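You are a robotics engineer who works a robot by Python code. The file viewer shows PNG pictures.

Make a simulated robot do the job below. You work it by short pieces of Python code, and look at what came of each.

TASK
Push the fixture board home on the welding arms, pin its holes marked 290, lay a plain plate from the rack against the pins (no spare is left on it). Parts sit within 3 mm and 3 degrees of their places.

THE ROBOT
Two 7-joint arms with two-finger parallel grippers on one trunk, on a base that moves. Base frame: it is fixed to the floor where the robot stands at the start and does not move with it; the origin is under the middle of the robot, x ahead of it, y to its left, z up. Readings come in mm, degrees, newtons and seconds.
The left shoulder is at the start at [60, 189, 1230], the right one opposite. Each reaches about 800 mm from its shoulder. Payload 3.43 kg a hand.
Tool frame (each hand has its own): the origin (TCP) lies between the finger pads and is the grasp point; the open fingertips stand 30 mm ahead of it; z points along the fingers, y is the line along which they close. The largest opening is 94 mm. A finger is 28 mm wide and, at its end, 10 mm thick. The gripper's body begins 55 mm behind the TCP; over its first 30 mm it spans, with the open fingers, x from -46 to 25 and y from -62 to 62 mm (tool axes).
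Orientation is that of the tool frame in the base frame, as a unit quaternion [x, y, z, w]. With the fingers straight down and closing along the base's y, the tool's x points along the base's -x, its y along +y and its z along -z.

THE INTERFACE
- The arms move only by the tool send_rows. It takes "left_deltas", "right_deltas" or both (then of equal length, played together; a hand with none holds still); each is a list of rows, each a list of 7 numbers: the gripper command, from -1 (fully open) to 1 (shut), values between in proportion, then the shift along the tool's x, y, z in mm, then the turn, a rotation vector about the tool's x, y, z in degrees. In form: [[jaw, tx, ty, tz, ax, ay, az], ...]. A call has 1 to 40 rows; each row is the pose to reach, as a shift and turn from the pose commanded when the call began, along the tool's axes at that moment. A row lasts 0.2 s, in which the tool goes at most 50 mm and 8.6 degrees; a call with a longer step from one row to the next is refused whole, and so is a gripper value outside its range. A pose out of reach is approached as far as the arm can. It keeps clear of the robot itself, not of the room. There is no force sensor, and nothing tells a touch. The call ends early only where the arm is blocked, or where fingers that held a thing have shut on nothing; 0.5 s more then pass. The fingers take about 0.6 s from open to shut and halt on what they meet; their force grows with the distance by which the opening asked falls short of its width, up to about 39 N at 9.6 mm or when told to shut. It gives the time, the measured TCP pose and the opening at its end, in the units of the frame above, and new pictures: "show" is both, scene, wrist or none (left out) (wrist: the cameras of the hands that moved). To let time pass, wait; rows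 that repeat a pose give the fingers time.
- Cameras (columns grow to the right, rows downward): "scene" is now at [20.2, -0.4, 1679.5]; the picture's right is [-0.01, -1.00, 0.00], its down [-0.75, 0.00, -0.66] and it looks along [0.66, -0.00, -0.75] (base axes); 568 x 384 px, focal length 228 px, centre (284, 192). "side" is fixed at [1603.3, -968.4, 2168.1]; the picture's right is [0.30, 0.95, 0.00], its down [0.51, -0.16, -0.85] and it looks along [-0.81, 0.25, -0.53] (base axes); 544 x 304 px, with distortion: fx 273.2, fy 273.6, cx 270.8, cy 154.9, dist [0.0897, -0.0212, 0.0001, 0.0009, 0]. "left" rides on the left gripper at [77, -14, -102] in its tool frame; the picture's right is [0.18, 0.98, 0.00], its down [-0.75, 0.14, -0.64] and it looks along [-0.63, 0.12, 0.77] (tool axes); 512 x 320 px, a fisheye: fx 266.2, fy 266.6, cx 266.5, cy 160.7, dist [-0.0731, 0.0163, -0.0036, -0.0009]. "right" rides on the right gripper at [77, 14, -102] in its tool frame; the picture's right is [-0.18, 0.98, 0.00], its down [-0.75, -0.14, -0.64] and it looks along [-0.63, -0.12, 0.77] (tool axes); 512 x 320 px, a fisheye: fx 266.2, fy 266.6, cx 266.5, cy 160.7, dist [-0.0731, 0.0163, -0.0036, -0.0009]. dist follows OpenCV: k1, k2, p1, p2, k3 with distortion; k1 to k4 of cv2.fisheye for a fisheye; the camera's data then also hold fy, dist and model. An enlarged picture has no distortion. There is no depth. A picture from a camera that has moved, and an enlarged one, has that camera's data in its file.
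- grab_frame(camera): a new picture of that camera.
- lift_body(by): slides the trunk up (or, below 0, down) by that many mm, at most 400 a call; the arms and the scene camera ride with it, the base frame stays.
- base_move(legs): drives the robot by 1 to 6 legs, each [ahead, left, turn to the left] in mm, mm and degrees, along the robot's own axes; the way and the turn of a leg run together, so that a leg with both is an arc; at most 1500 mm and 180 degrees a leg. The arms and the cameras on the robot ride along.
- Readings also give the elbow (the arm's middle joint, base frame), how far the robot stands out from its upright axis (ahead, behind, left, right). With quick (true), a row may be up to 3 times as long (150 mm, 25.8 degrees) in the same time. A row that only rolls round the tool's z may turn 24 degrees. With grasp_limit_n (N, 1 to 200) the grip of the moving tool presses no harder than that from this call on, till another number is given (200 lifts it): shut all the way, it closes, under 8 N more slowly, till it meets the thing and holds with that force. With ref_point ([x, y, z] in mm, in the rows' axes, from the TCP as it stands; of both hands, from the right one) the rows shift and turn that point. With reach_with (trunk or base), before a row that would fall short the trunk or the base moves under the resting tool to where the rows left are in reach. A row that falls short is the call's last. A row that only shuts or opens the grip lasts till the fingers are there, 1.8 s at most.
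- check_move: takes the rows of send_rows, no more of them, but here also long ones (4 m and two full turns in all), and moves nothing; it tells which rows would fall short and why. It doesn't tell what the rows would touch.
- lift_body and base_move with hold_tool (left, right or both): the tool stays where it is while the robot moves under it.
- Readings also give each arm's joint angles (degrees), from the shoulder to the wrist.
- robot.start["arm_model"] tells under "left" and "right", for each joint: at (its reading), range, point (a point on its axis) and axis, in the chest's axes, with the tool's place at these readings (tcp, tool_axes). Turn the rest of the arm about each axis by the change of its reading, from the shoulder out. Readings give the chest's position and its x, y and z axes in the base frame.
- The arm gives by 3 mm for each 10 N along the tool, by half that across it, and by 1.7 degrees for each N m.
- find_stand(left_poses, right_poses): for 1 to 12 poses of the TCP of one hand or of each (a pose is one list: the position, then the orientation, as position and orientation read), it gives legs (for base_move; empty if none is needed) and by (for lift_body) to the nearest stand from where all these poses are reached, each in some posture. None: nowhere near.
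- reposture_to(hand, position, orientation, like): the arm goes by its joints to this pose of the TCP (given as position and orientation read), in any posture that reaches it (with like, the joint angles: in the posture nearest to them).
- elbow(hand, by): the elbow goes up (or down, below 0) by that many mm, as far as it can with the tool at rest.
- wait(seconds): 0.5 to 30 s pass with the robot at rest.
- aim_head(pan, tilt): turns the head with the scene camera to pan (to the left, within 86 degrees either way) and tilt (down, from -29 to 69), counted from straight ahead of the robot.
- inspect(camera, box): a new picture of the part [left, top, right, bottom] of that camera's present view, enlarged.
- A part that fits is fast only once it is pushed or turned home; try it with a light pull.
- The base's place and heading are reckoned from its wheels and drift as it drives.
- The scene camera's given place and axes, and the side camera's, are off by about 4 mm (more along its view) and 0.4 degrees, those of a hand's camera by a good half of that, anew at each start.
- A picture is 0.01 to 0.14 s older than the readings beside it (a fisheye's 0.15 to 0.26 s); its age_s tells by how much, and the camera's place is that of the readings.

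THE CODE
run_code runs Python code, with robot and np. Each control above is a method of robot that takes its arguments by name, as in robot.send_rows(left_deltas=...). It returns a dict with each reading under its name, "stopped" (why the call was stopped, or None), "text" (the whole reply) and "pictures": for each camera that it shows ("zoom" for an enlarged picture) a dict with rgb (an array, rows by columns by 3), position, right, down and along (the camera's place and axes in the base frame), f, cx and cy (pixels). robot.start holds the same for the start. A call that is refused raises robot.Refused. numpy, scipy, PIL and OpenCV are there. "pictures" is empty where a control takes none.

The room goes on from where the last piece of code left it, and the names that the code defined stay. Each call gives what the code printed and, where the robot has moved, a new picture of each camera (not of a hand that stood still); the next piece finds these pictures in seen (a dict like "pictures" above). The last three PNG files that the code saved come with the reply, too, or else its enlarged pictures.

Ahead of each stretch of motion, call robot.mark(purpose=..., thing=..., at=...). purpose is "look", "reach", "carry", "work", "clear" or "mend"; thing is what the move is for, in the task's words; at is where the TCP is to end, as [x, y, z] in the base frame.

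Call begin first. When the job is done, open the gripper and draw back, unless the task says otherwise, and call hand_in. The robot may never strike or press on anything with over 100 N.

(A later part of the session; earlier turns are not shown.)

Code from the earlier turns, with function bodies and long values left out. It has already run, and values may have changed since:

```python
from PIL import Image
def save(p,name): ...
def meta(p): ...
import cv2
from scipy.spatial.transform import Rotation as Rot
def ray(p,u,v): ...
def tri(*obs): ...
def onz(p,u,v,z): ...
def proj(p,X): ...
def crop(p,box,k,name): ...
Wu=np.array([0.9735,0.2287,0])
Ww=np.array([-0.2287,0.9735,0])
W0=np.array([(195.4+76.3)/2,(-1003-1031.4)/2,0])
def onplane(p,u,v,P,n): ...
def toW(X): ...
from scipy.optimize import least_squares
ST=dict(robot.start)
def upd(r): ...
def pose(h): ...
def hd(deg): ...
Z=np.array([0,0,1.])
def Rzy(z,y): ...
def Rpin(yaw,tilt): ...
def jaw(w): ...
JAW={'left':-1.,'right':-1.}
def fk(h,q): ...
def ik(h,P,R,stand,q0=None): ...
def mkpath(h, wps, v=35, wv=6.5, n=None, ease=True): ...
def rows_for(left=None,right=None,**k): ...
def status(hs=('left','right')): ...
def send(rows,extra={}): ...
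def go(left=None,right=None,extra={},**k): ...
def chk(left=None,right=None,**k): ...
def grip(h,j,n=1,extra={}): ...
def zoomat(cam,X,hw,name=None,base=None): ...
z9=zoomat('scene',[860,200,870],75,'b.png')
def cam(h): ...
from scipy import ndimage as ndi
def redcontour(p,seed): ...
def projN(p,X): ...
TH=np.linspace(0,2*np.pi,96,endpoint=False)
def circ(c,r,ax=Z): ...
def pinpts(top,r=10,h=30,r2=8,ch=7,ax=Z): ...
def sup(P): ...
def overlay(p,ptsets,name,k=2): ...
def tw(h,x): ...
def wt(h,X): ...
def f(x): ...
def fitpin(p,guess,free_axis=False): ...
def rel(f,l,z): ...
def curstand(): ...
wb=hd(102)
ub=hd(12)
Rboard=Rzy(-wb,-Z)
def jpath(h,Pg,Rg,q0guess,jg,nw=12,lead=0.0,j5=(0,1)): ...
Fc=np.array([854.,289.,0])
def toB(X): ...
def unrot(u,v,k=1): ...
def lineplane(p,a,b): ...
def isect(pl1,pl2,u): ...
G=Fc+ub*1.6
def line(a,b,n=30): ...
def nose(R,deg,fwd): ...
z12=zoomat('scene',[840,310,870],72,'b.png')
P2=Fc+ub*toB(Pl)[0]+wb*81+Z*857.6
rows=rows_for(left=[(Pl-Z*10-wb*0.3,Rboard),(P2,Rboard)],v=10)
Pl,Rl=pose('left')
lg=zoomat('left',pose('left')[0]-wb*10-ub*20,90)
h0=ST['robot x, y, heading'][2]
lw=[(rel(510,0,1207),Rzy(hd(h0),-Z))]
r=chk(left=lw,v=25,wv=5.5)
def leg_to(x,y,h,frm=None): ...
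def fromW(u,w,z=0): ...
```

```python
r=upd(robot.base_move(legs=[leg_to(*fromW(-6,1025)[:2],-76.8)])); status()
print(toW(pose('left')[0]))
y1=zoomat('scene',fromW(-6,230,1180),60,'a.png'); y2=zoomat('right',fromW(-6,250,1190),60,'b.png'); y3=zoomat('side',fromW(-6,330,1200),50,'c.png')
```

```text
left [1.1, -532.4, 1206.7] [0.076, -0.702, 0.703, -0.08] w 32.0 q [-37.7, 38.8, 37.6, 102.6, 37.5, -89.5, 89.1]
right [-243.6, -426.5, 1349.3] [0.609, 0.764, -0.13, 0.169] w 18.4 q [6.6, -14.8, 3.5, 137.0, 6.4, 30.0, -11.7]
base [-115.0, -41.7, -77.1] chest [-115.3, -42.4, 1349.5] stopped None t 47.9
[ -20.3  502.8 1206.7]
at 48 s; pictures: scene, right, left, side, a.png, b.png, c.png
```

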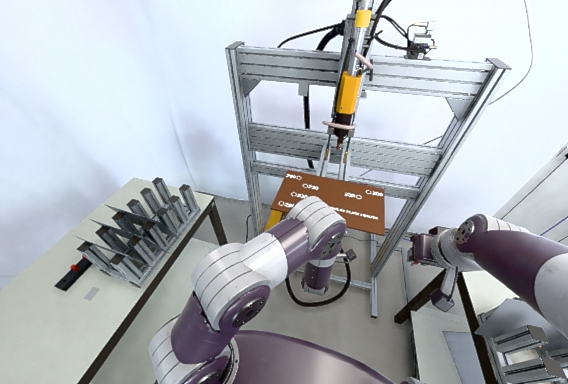

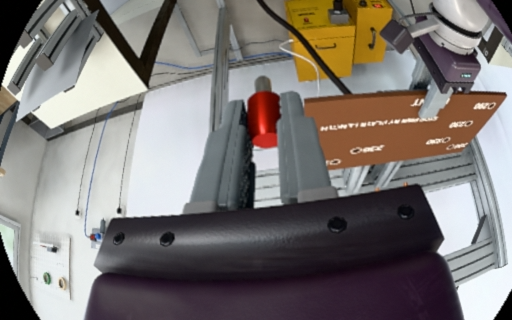

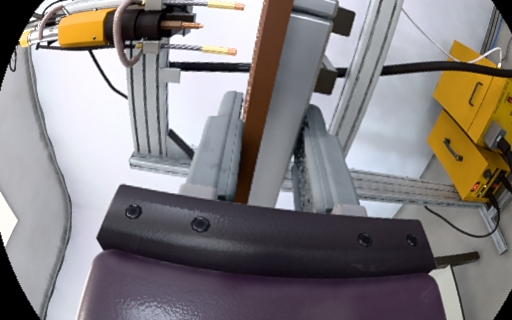

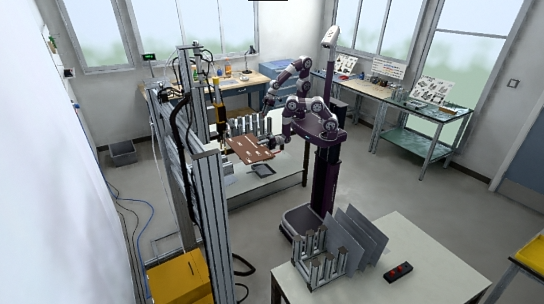

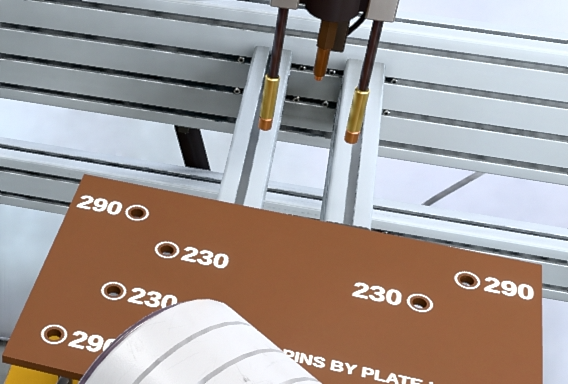

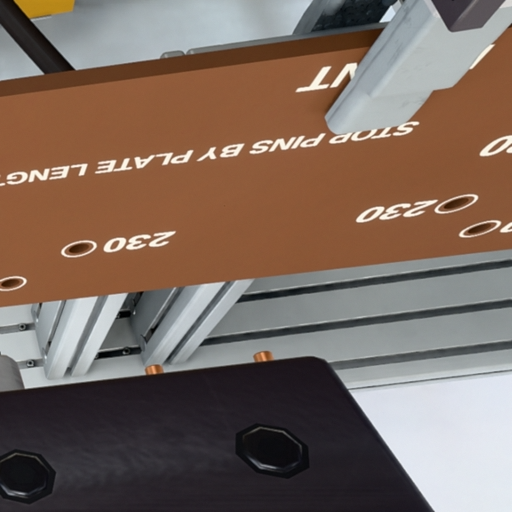

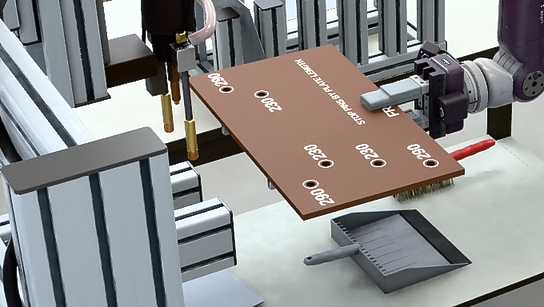

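```python
r=robot.inspect(camera='left',box=[170,0,270,100]); l5=r['pictures']['zoom']; 
r=robot.inspect(camera='left',box=[280,0,380,100]); l6=r['pictures']['zoom']
Image.fromarray(np.hstack([l5['rgb'],l6['rgb']])).save('a.png')
def ortho(p,O,e1,e2,r1,r2,k,name=None,grid=20):
    # picture x along e1 over r1, picture y along e2 over r2
    a=np.arange(r1[0],r1[1],1/k)+.5/k; b=np.arange(r2[0],r2[1],1/k)+.5/k
    A,Bm=np.meshgrid(a,b); X=np.array(O)+A[...,None]*e1+Bm[...,None]*e2
    uv=projN(p,X.reshape(-1,3)).reshape(len(b),len(a),2)-.5
    im=cv2.remap(np.asarray(p['rgb']).astype(np.uint8),uv[...,0].astype(np.float32),uv[...,1].astype(np.float32),cv2.INTER_CUBIC)
    if name:
        o=im.copy()
        if grid:
            for g in np.arange(np.ceil(r1[0]/grid)*grid,r1[1],grid):
                x=int((g-r1[0])*k); cv2.line(o,(x,0),(x,8),(255,0,0),1); cv2.putText(o,str(int(g)),(x-10,20),0,0.35,(255,0,0),1)
            for g in np.arange(np.ceil(r2[0]/grid)*grid,r2[1],grid):
                y=int((g-r2[0])*k); cv2.line(o,(0,y),(8,y),(255,0,0),1); cv2.putText(o,str(int(g)),(10,y+4),0,0.35,(255,0,0),1)
        Image.fromarray(o).save(name)
    return im
y4=zoomat('scene',fromW(-6,150,1190),47,'b.png')
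ortho(y4,fromW(0,0,1180),-Wu,Ww,(-110,110),(-40,280),3,'c.png');
```

```text
at 48 s; pictures: a.png, b.png, c.png
```

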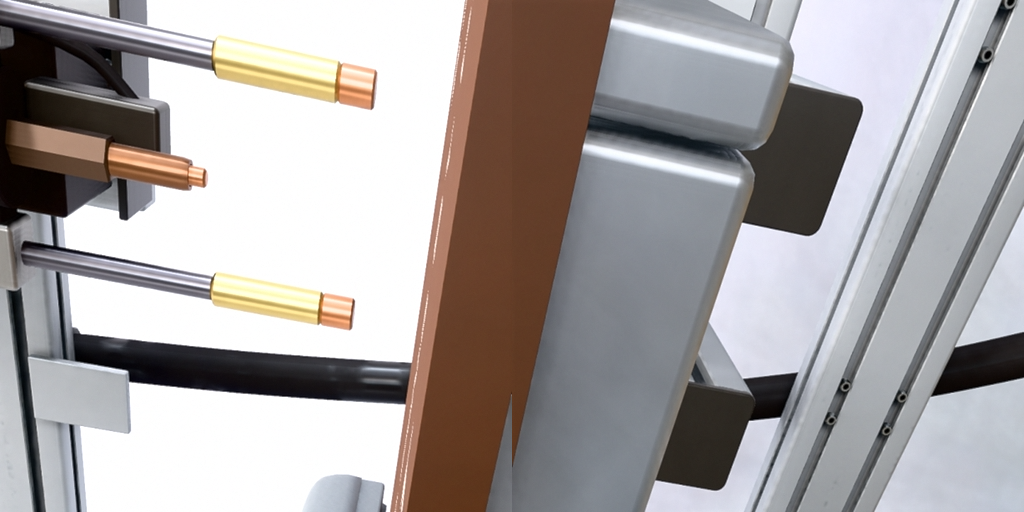

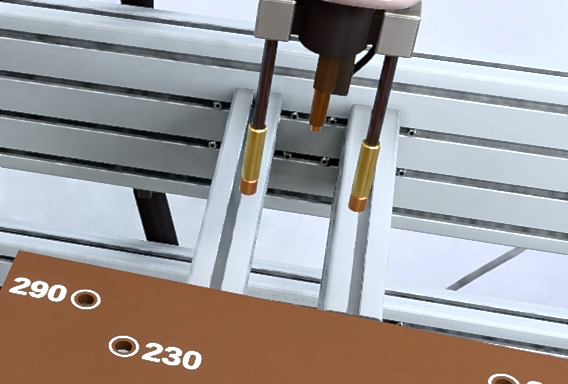

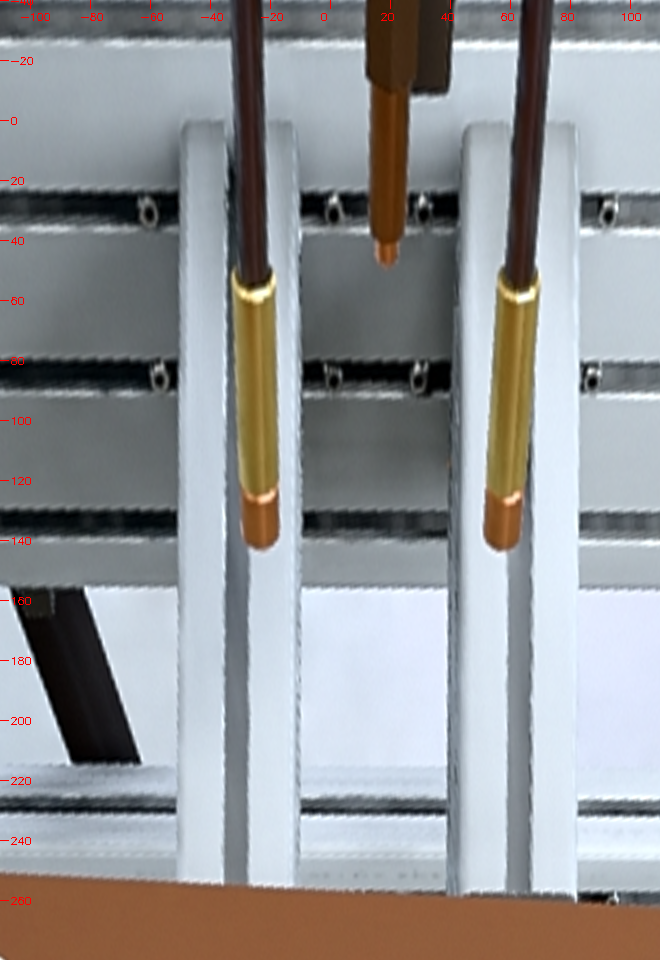

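```python
for n,a,b in[('probeR',(375,89),(356.5,208)),('probeL',(353,313),(248,191)),('gun',(206,177),(315,130))]:
    X,e=tri((l5,*a),(y4,*b)); print(n,toW(X),e)
for w in(254,258,262):
    print(w,[toW(onplane(l6,*a,fromW(0,w),Ww)) for a in[(866-512,99),(821-512,237),(757-512,394),(723-512,491)]])
BM={'BL':(185,0),'BR':(-185,0),'FL':(185,210),'FR':(-185,210),'a':(155,181),'b':(130,35),'c':(-130,35),'d':(125,125.5),'e':(96.6,70),'f':(-96.6,70)}
def ringc(p,u,v,z,k=8):
    X=onz(p,u,v,z)
    for it in range(2):
        im=ortho(p,X,np.array([1.,0,0]),np.array([0,1.,0]),(-16,16),(-16,16),k).astype(float)
        g=im[...,2]; c=16*k-.5; pts=[]
        rr=np.arange(7.5,13.5,.1)
        for t in TH:
            pr=ndi.map_coordinates(g,[c+rr*k*np.sin(t),c+rr*k*np.cos(t)],order=1); lo,hi=pr.min(),pr.max()
            w_=np.clip(pr-(lo+hi)/2,0,None)
            if hi-lo>50 and w_[0]==0 and w_[-1]==0: r_=(w_*rr).sum()/w_.sum(); pts.append([r_*np.cos(t),r_*np.sin(t)])
        pts=np.array(pts); s=least_squares(lambda x:np.hypot(pts[:,0]-x[0],pts[:,1]-x[1])-x[2],[0,0,10],loss='soft_l1',f_scale=.2)
        X=X+[s.x[0],s.x[1],0]
    return X,s.x[2],len(pts)
H0={n:ringc(z9,*a,872.2) for n,a in dict(a=(212.5,87.5),b=(338,99),c=(389.5,280),d=(262,103.5),e=(313.5,119),f=(346.5,253.5)).items()}
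mid=(H0['b'][0]+H0['c'][0])/2; e1=H0['b'][0]-H0['c'][0]; print('bc',np.linalg.norm(e1)); e1/=np.linalg.norm(e1); e2=np.cross(Z,e1)
for n,(X,r_,k) in H0.items(): print(n,round((X-mid)@e1,2),round((X-mid)@e2+35,2),round(r_,2),k)
zt=pose('left')[0][2]+16.5
H1={n:ringc(y1,*a,zt) for n,a in dict(a=(54,334),b=(137,212),c=(466,280),d=(114,291),e=(167,250),f=(420,302)).items()}
for n,(X,r_,k) in H1.items(): print(n,toW(X),wt('left',X),round(r_,2),k)
print([toW(onz(y1,*a,zt)) for a in[(84,175),(542,265),(2,358)]])
print(toW(y1['position']))
```

```text
probeR [ -53.2  225.2 1244.2] [1.8, 1.8]
probeL [  18.8  223.7 1244.1] [1.8, 1.8]
gun [ -17.   224.1 1299.2] [1.9, 1.9]
254 [array([ -86.5,  254. , 1096.3]), array([ -46.8,  254. , 1094.4]), array([   8.4,  254. , 1096.7]), array([  48.5,  254. , 1096.1])]
258 [array([ -86.6,  258. , 1097.7]), array([ -47.3,  258. , 1095.8]), array([   7.2,  258. , 1098. ]), array([  46.8,  258. , 1097.5])]
262 [array([ -86.7,  262. , 1099.1]), array([ -47.9,  262. , 1097.2]), array([   6.1,  262. , 1099.4]), array([  45.2,  262. , 1098.9])]
bc 259.7434525789428
a 155.7 180.2 9.6 12
b 129.87 35.0 9.5 5
c -129.87 35.0 8.68 38
d 125.06 124.59 8.68 32
e 96.5 68.54 8.92 30
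f -96.87 69.63 8.44 18
a [ 138.9  480.1 1223.2] [-159.5  -15.6   21.2] 8.54 22
b [ 107.6  335.7 1223.2] [-129.6  -15.5  165.8] 8.64 8
c [-150.8  349.3 1223.2] [128.9 -16.9 154.8] 8.51 19
d [ 106.8  426.6 1223.2] [-127.9  -15.6   75. ] 8.51 11
e [  76.1  372.7 1223.2] [-97.8 -15.7 129.2] 8.59 19
f [-116.5  382.6 1223.2] [ 95.  -16.8 121.1] 8.5 14
[array([ 160.7,  299.9, 1223.2]), array([-206.4,  318.1, 1223.2]), array([ 168.9,  511.1, 1223.2])]
[  -0.4  985.3 1805.1]
at 48 s; pictures: none, as the robot has not moved
```

```python
r=upd(robot.base_move(legs=[[192,2,0]])); status()
print(toW(pose('left')[0]))
y5=zoomat('scene',fromW(-16,150,1200),70,'a.png'); y6=zoomat('scene',fromW(-16,70,1200),47)
r=robot.inspect(camera='left',box=[270,0,430,160]); l7=r['pictures']['zoom']; Image.fromarray(l7['rgb']).rotate(-90).resize((1024,1024),Image.BICUBIC).save('b.png')
y7=zoomat('right',fromW(-16,200,1190),75,'c.png')
```

```text
left [43.6, -721.8, 1204.8] [0.074, -0.703, 0.703, -0.078] w 32.0 q [-37.8, 38.9, 37.7, 102.6, 37.7, -89.7, 89.3]
right [-201.0, -616.5, 1349.6] [0.61, 0.763, -0.131, 0.169] w 18.4 q [6.6, -15.0, 3.4, 137.2, 6.4, 30.1, -11.7]
base [-68.2, -230.4, -77.2] chest [-71.1, -233.1, 1351.1] stopped None t 50.1
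[ -22.2  308.7 1204.8]
at 50 s; pictures: scene, right, left, side, a.png, b.png, c.png
```

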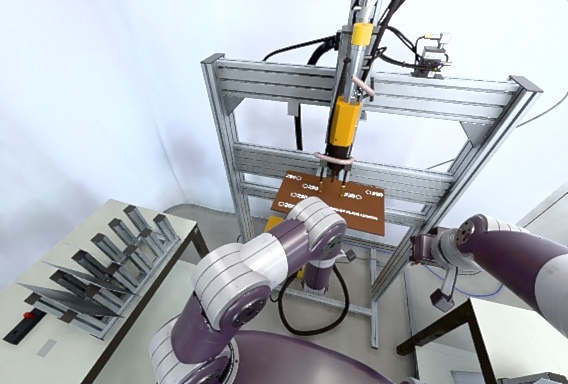

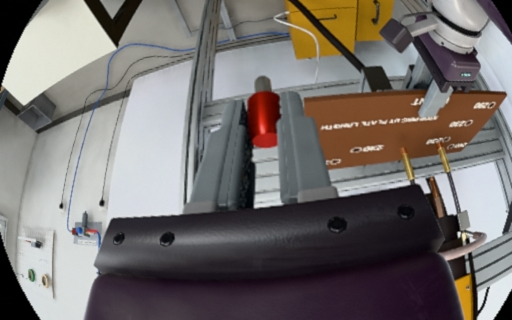

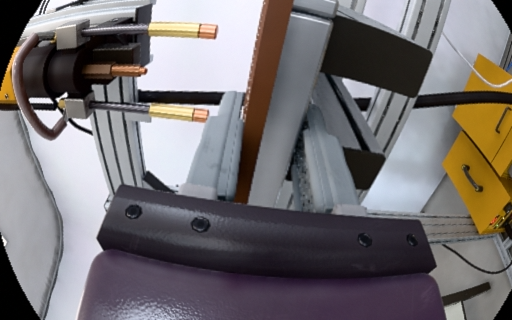

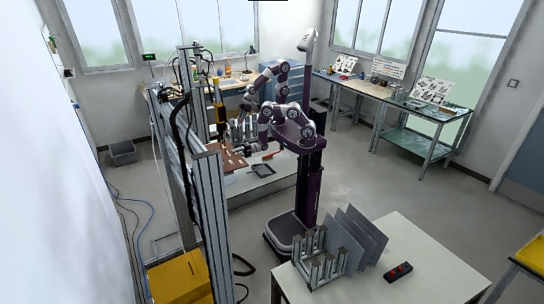

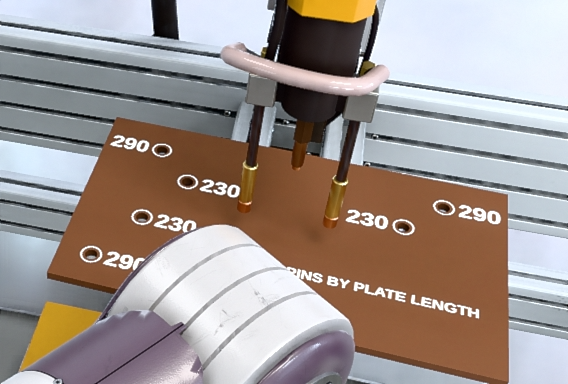

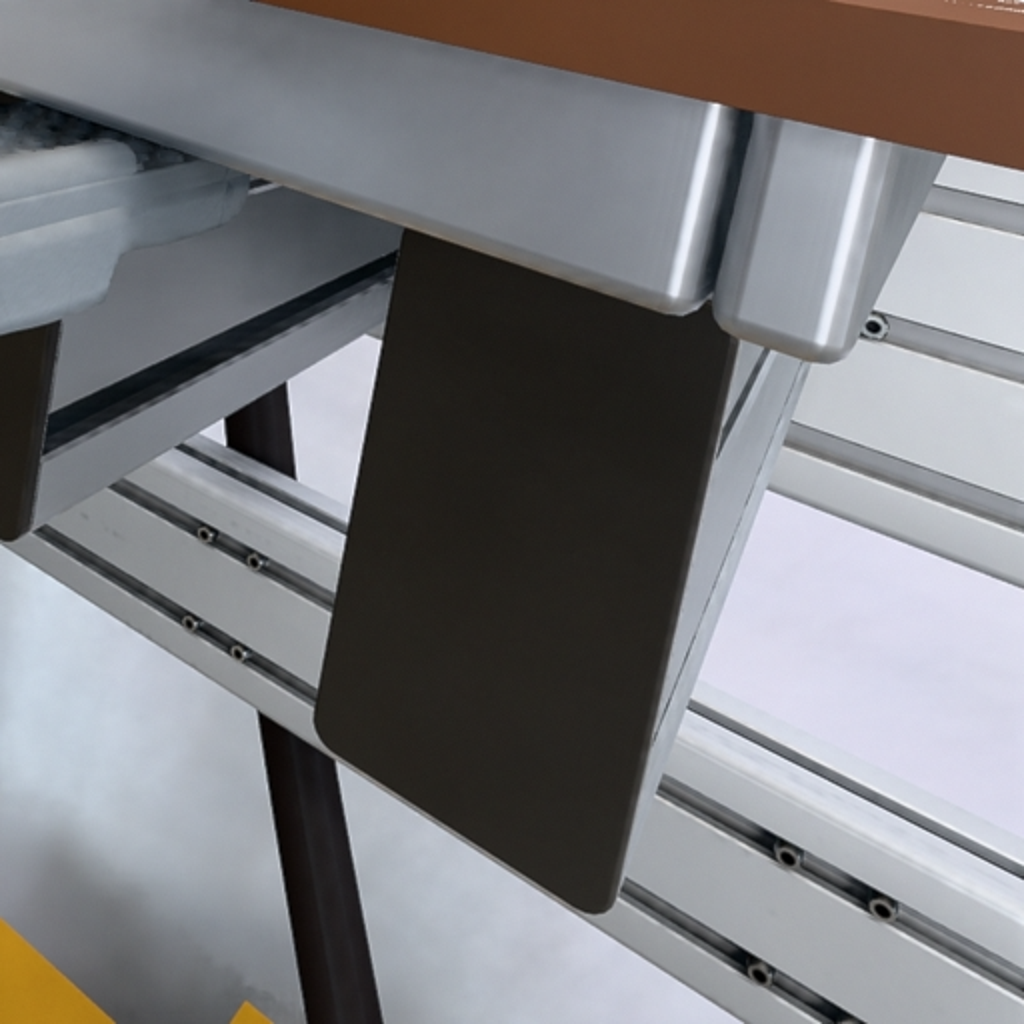

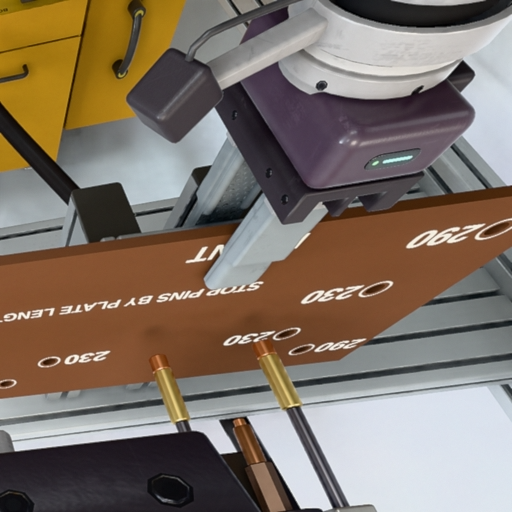

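```python
Pl,Rl=pose('left'); print('cam',toW(l7['position']))
for w in(258,261,264):
    print(w,[toW(onplane(l7,*unrot(*a,2),fromW(0,w),Ww)) for a in[(401,235),(314,712),(731,345),(613,895),(335,757),(585,911),(30,525)]])
wbar=toW(Pl)[1]-12+3.5
print('bar w',wbar,[toW(onplane(l7,*unrot(*a,2),fromW(0,wbar-2),Ww)) for a in[(713,296),(755,115),(733,110),(852,345),(897,143),(820,363),(660,312),(300,192)]])
zt=Pl[2]+16.5
cn=[toW(onz(y5,*a,zt)) for a in[(118,117),(509,195),(47,273)]]; print(cn)
H1={n:ringc(y5,*a,zt) for n,a in dict(a=(91,254),b=(161.5,150),c=(443,207),d=(142,216),e=(187,181.5),f=(403,226.5)).items()}
for n,(X,r_,k) in H1.items(): print(n,toW(X),wt('left',X),round(r_,2),k)
ortho(y6,fromW(0,0,1178),-Wu,Ww,(-80,110),(-30,70),6,'a.png',10);
ortho(y5,fromW(0,0,zt),-Wu,Ww,(-190,230),(80,340),3,'b.png');
```

```text
cam [ -97.2  412.7 1218.7]
258 [array([ -48.8,  258. , 1174.9]), array([ -49.1,  258. , 1103.6]), array([ -87.6,  258. , 1174.5]), array([ -88.1,  258. , 1103.8]), array([ -53.1,  258. , 1099.2]), array([ -85.7,  258. , 1099.8]), array([   3.6,  258. , 1105.6])]
261 [array([ -49.7,  261. , 1175.7]), array([ -50. ,  261. , 1105.9]), array([ -87.8,  261. , 1175.3]), array([ -88.3,  261. , 1106. ]), array([ -53.9,  261. , 1101.5]), array([ -85.9,  261. , 1102.1]), array([   1.6,  261. , 1107.8])]
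264 [array([ -50.7,  264. , 1176.6]), array([ -50.9,  264. , 1108.1]), array([ -88. ,  264. , 1176.2]), array([ -88.5,  264. , 1108.3]), array([ -54.8,  264. , 1103.8]), array([ -86.1,  264. , 1104.4]), array([  -0.3,  264. , 1110. ])]
bar w 300.1694750000001 [array([ -88.1,  298.2, 1189.6]), array([ -88.2,  298.2, 1205.7]), array([ -86.6,  298.2, 1205.7]), array([ -97.9,  298.2, 1189.1]), array([ -97.8,  298.2, 1205.9]), array([ -96.2,  298.2, 1186.8]), array([ -84.5,  298.2, 1186.8]), array([ -50.2,  298.2, 1187.4])]
[array([ 158.1,  102.9, 1221.3]), array([-209.5,  123.5, 1221.3]), array([ 168. ,  314.2, 1221.3])]
a [ 137.6  284.8 1221.3] [-160.3  -15.6   21.4] 8.61 18
b [ 106.4  140.5 1221.3] [-131.3  -15.7  166.2] 8.85 37
c [-152.5  154.6 1221.3] [127.8 -17.1 156.1] 8.52 5
d [ 105.5  232.4 1221.3] [-129.   -15.7   74.3] 9.33 2
e [  74.8  177.5 1221.3] [-99.1 -15.9 129.7] 8.73 39
f [-118.4  187.9 1221.3] [ 94.2 -17.  122.3] 8.76 9
at 50 s; pictures: a.png, b.png
```

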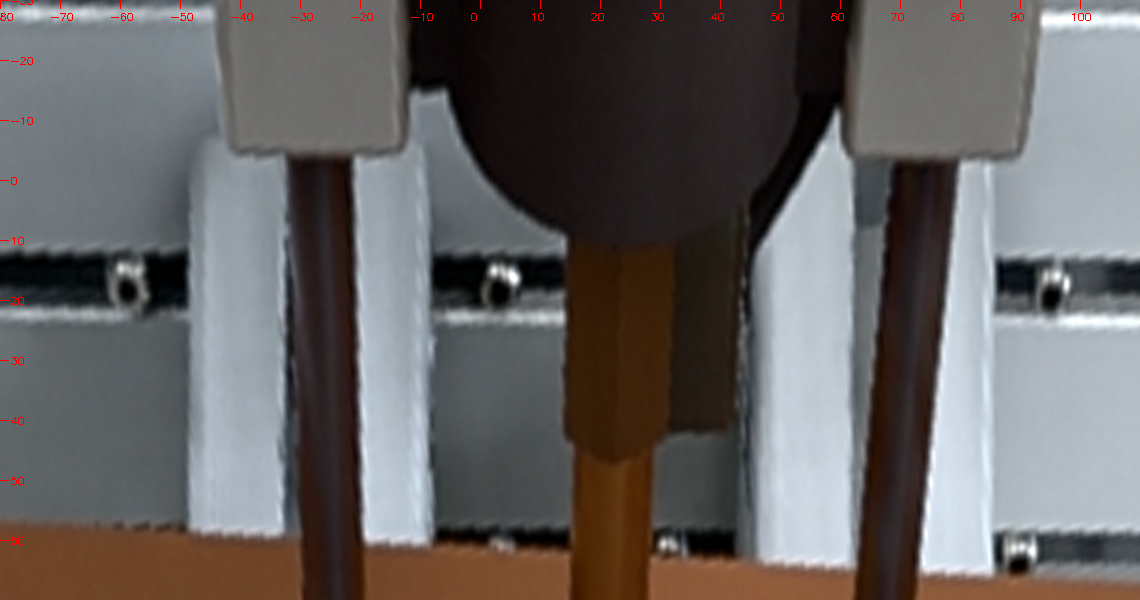

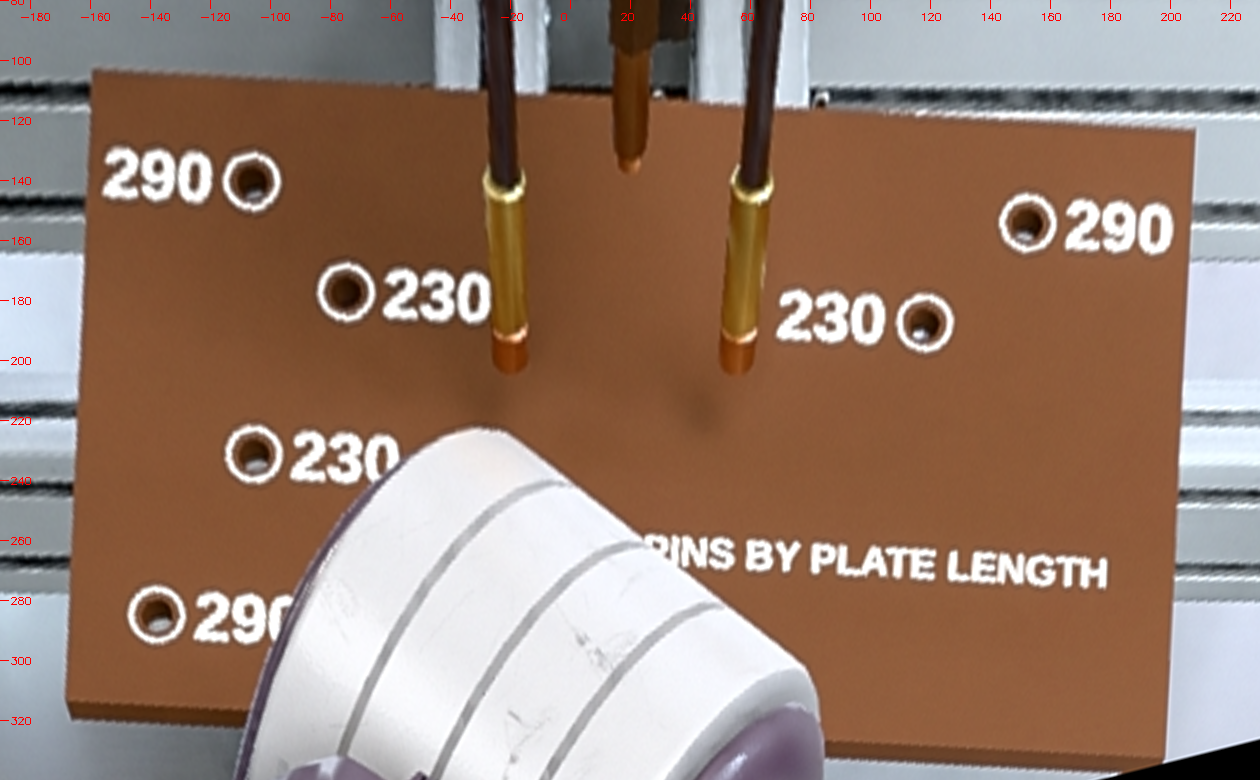

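```python
def rotabout(P,R,C,deg,ax=Z):
    D=Rot.from_rotvec(np.array(ax)*np.radians(deg)); return C+D.apply(P-C),D*R
Pl,Rl=pose('left')
P2,R2=rotabout(Pl,Rl,fromW(-19,298,Pl[2]),2.55); P2=P2-Wu*1.7-Z*4.5
go(left=[(P2,R2)],n=3)
def boardlook():
    global y5,l7,zt
    Pl,Rl=pose('left'); print(toW(Pl)); zt=Pl[2]+16.5
    y5=zoomat('scene',fromW(-18,190,1200),68)
    r=robot.inspect(camera='left',box=[270,0,430,160]); l7=r['pictures']['zoom']; Image.fromarray(l7['rgb']).rotate(-90).resize((1024,1024),Image.BICUBIC).save('b.png')
    ortho(y5,fromW(0,0,zt),-Wu,Ww,(-190,230),(40,340),3,'a.png')
    print('cam',toW(y5['position']),toW(l7['position']))
boardlook()
```

```text
left [43.0, -723.7, 1201.5] [-0.09, 0.702, -0.701, 0.092] w 32.0 q [-39.0, 40.4, 37.2, 100.8, 41.3, -88.8, 88.8]
base [-68.3, -230.2, -77.2] chest [-69.7, -231.1, 1350.6] stopped None t 51.9
[ -23.3  307.  1201.5]
cam [  -0.9  791.1 1805.1] [-103.7  408.4 1214.5]
at 52 s; pictures: scene, left, side, b.png, a.png
```

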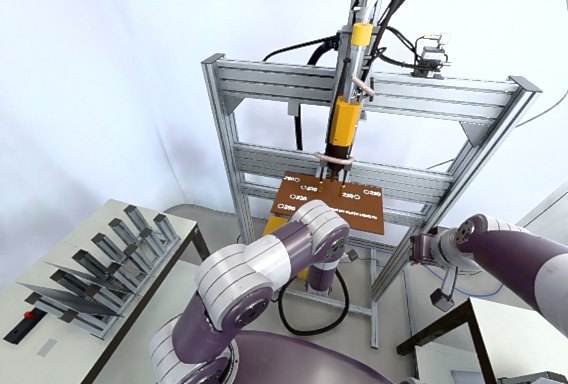

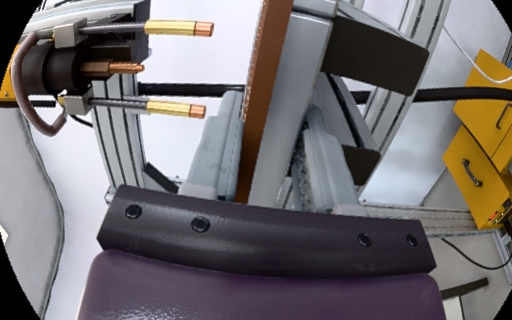

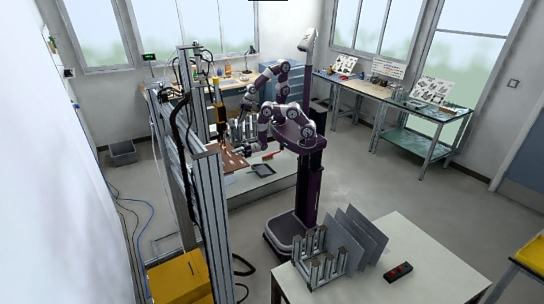

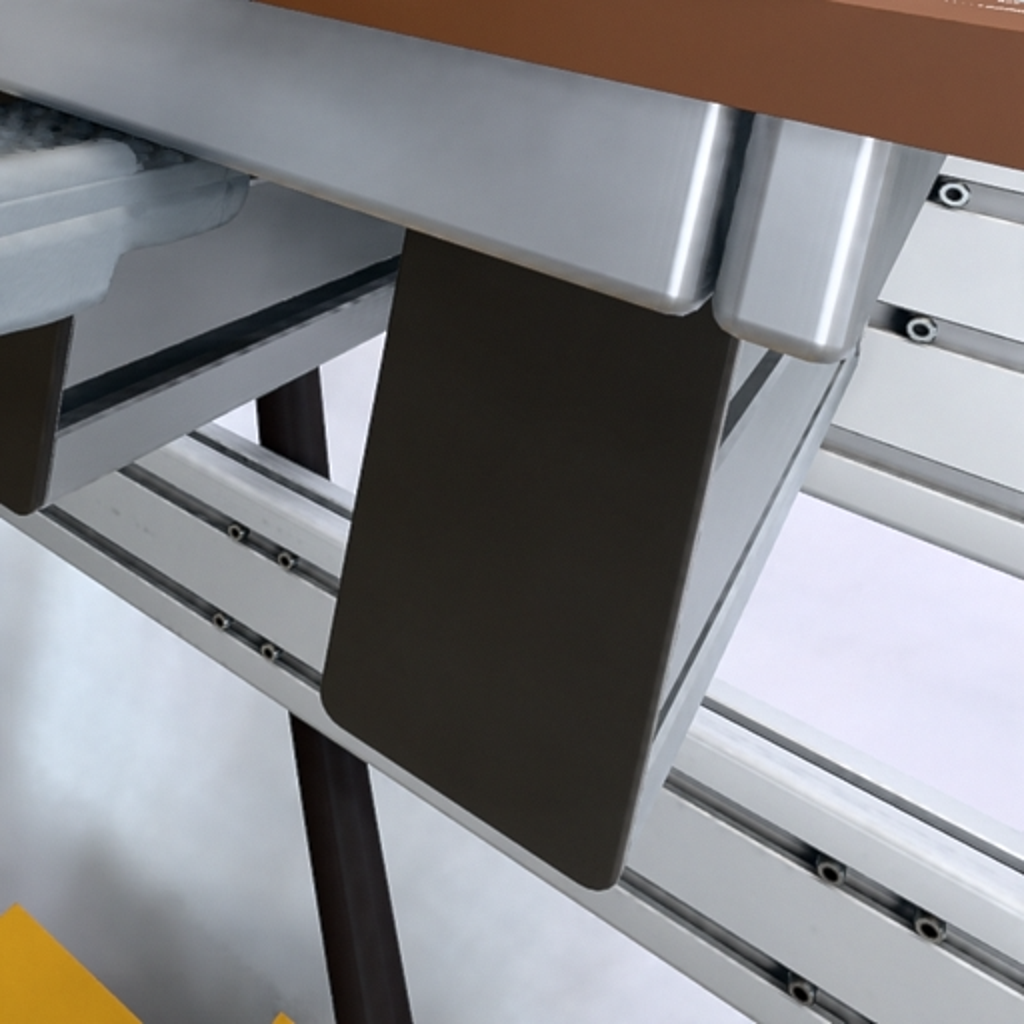

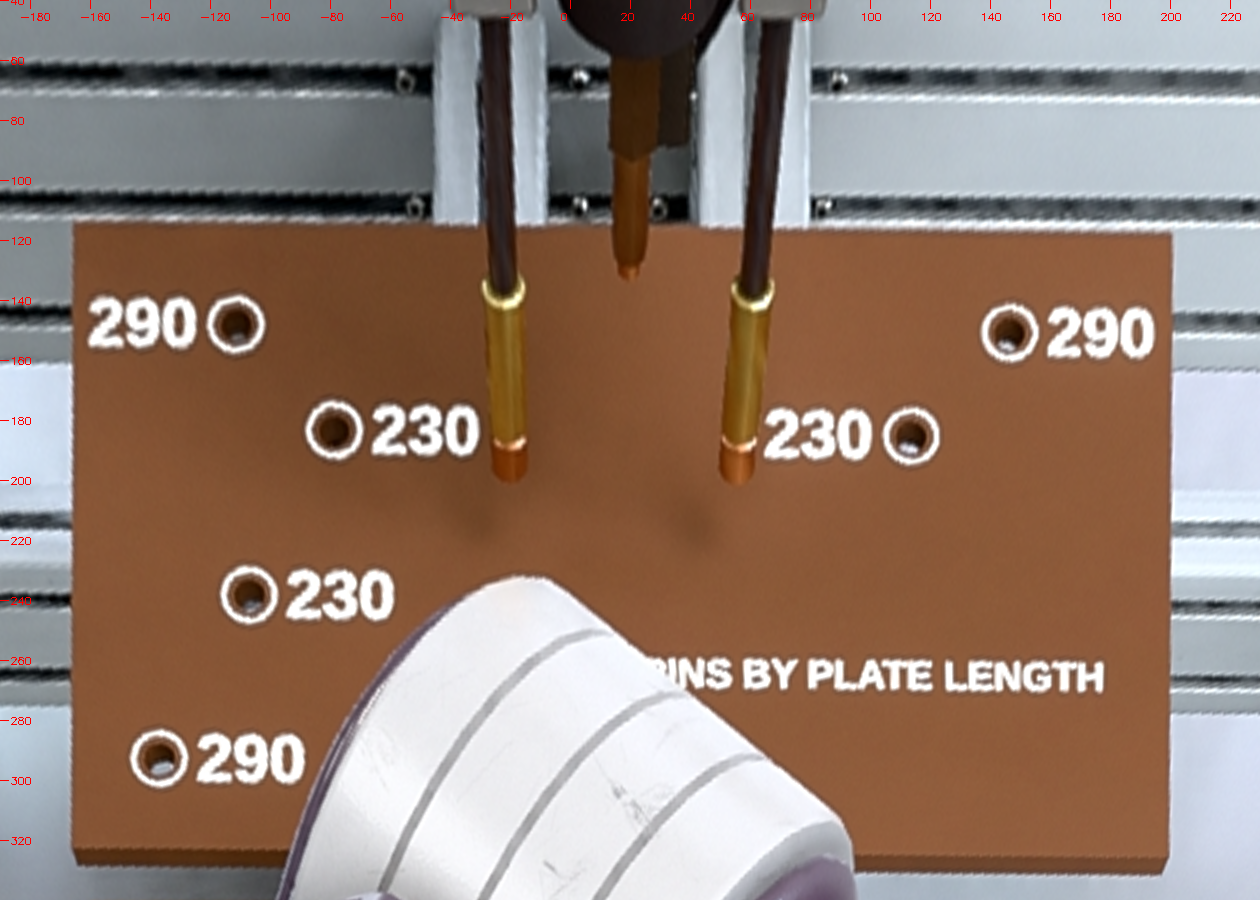

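```python
Pl,Rl=pose('left')
for w in(254,256,258):
    print(w,[toW(onplane(l7,*unrot(*a,2),fromW(0,w),Ww)) for a in[(405,235),(321,685),(731,345),(618,872),(341,729),(589,887),(41,500)]])
wbar=toW(Pl)[1]-12+0.8
print('bar w',wbar,[toW(onplane(l7,*unrot(*a,2),fromW(0,wbar-2),Ww)) for a in[(713,296),(755,115),(733,110),(852,345),(897,143),(820,363),(660,312),(300,192)]])
print('side bottom edge',[toW(onz(l7,*unrot(*a,2),1100)) for a in[(628,862),(855,372)]])
```

```text
254 [array([ -48.2,  254. , 1170.2]), array([ -48.2,  254. , 1102.2]), array([ -87.2,  254. , 1170.1]), array([ -87.7,  254. , 1102.3]), array([ -52.2,  254. , 1097.8]), array([ -85.1,  254. , 1098.3]), array([   5.5,  254. , 1103.5])]
256 [array([ -48.9,  256. , 1170.7]), array([ -48.9,  256. , 1103.6]), array([ -87.4,  256. , 1170.6]), array([ -87.9,  256. , 1103.8]), array([ -52.8,  256. , 1099.3]), array([ -85.3,  256. , 1099.8]), array([   4.1,  256. , 1104.9])]
258 [array([ -49.7,  258. , 1171.3]), array([ -49.7,  258. , 1105.1]), array([ -87.6,  258. , 1171.2]), array([ -88.1,  258. , 1105.2]), array([ -53.5,  258. , 1100.8]), array([ -85.6,  258. , 1101.3]), array([   2.7,  258. , 1106.4])]
bar w 295.757045 [array([ -89.4,  293.8, 1185.1]), array([ -89.6,  293.8, 1201.3]), array([ -87.9,  293.8, 1201.3]), array([ -99.3,  293.8, 1184.7]), array([ -99.1,  293.8, 1201.6]), array([ -97.6,  293.8, 1182.4]), array([ -85.8,  293.8, 1182.3]), array([ -50.5,  293.8, 1182.4])]
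side bottom edge [array([ -87.8,  248. , 1100. ]), array([ -90. ,   -3.8, 1100. ])]
at 52 s; pictures: none, as the robot has not moved
```

```python
Pl,Rl=pose('left')
go(left=[(Pl-Wu*0.3-Z*15,Rl)],v=5)
boardlook(); print(pose('left')[1].as_matrix()*100)
zoomat('side',fromW(-6,260,1200),45,'c.png');
```

```text
left [43.2, -723.2, 1187.0] [-0.091, 0.702, -0.701, 0.092] w 32.0 q [-39.0, 43.1, 37.8, 98.6, 41.3, -89.6, 89.5]
base [-68.3, -230.2, -77.2] chest [-69.8, -231.1, 1350.6] stopped None t 53.2
[ -23.   307.4 1187. ]
cam [  -0.9  791.1 1805.1] [-103.   407.5 1201. ]
[[ -96.7    0.1   25.7]
 [ -25.7    0.2  -96.7]
 [  -0.2 -100.    -0.1]]
at 53 s; pictures: scene, left, side, b.png, a.png, c.png
```

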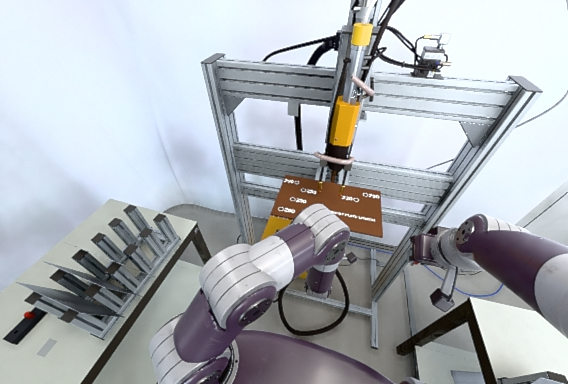

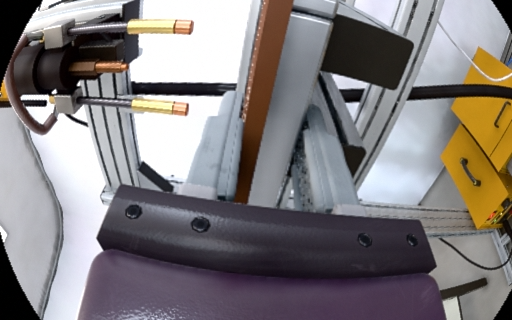

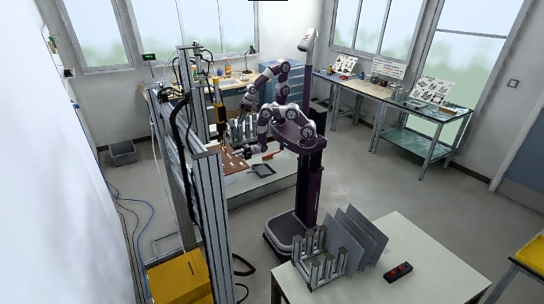

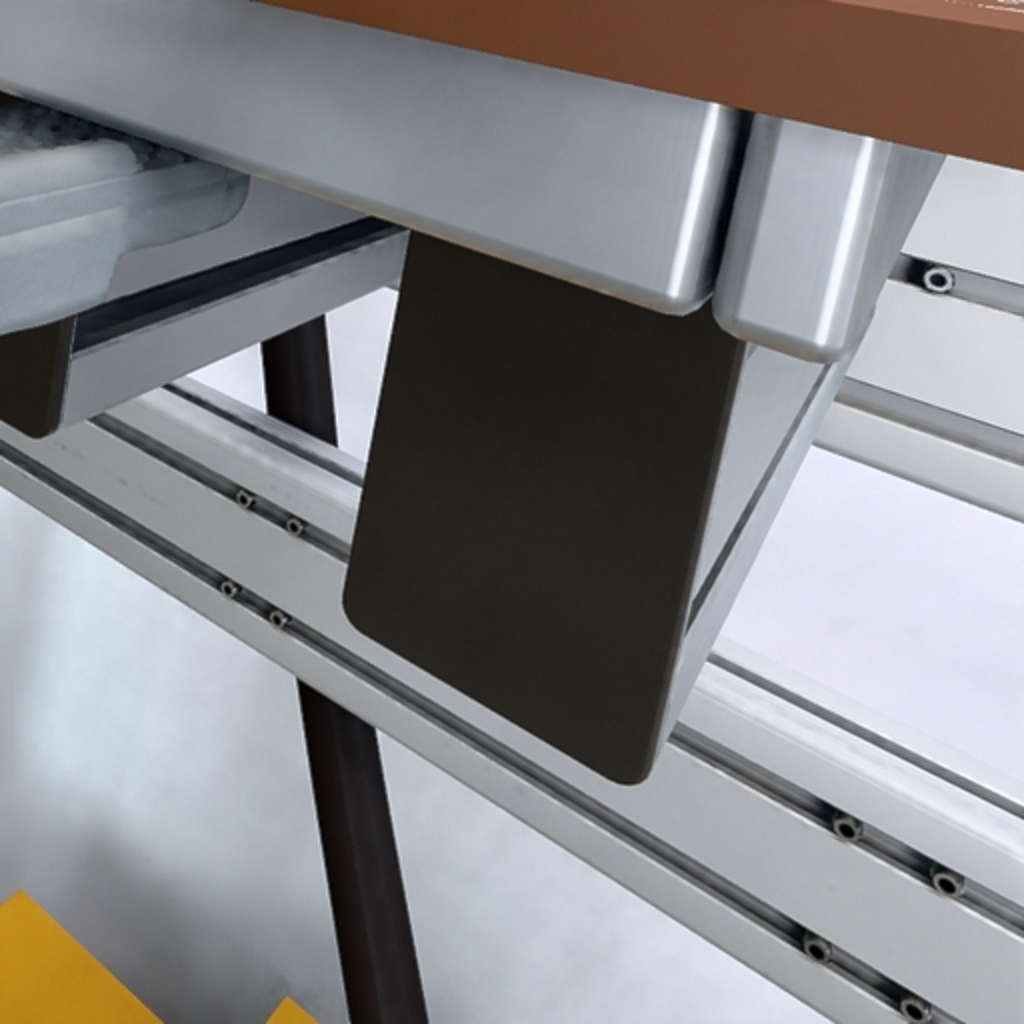

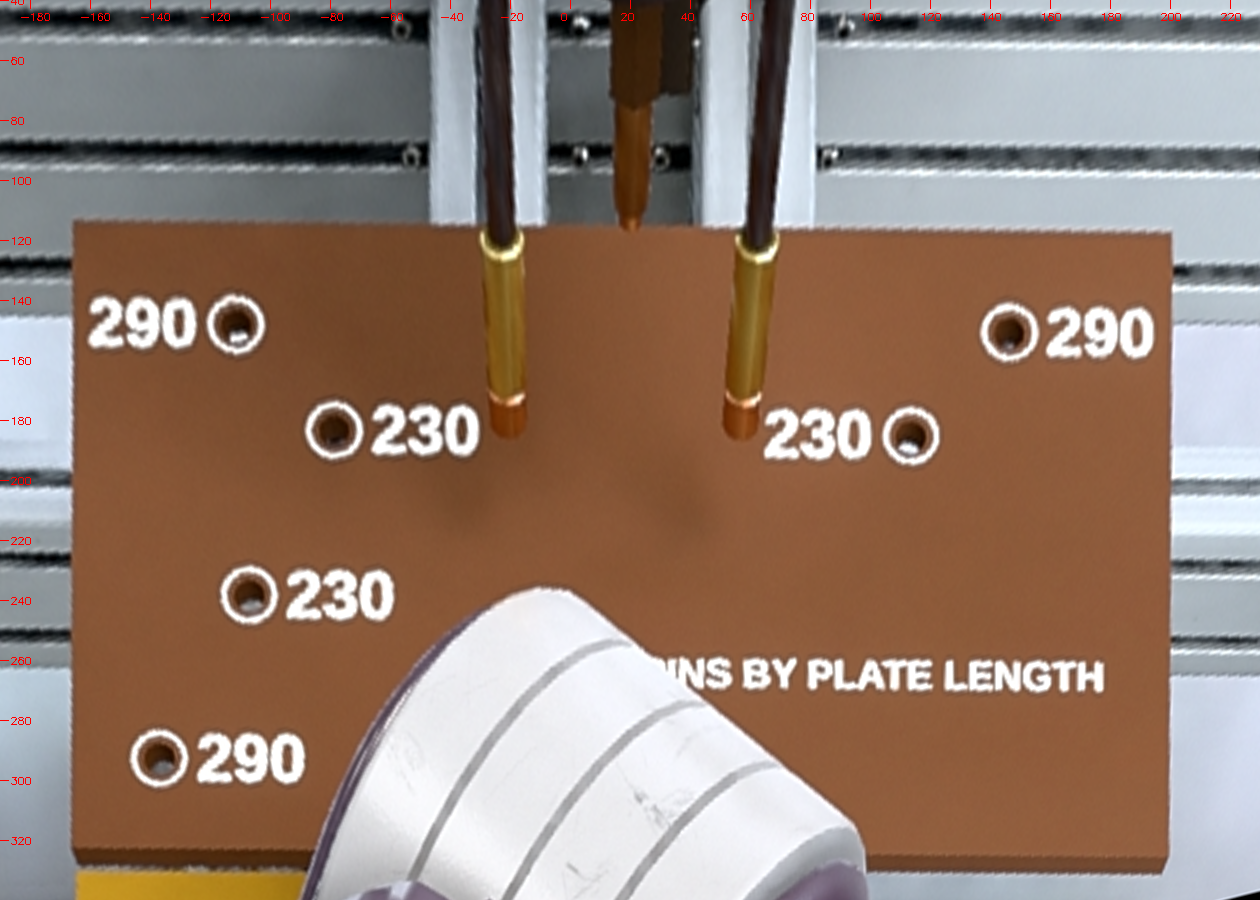

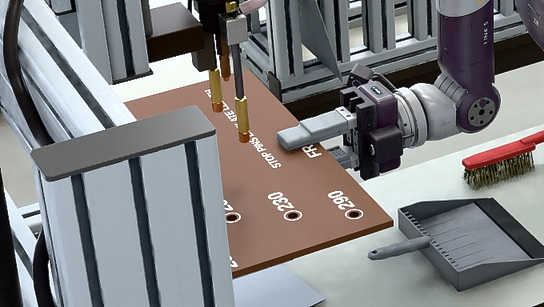

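```python
Pl,Rl=pose('left')
robot.mark(purpose='work',thing='fixture board',at=(Pl-Z*15-Ww*36).tolist())
def straight(h,ds,j=None):
    R=pose(h)[1]; return [[JAW[h] if j is None else j]+R.inv().apply(d).tolist()+[0,0,0] for d in ds]
send({'left':straight('left',[-Z*5,-Z*10,-Z*13.5,-Z*15-Ww*2,-Z*15-Ww*9,-Z*15-Ww*17,-Z*15-Ww*24,-Z*15-Ww*29,-Z*15-Ww*32])})
boardlook(); print(pose('left')[1].as_matrix()*100)
```

```text
left [48.2, -750.8, 1173.7] [0.092, -0.696, 0.706, -0.091] w 32.0 q [-35.6, 48.1, 36.0, 92.0, 38.0, -87.7, 87.7]
base [-68.3, -230.2, -77.2] chest [-71.1, -228.6, 1350.3] stopped None t 55.3
[ -24.4  279.4 1173.7]
cam [  -0.5  794.6 1805.2] [-103.3  379.4 1186.7]
[[ -96.6    0.    25.7]
 [ -25.7   -1.4  -96.6]
 [   0.3 -100.     1.4]]
at 55 s; pictures: scene, left, side, b.png, a.png
```

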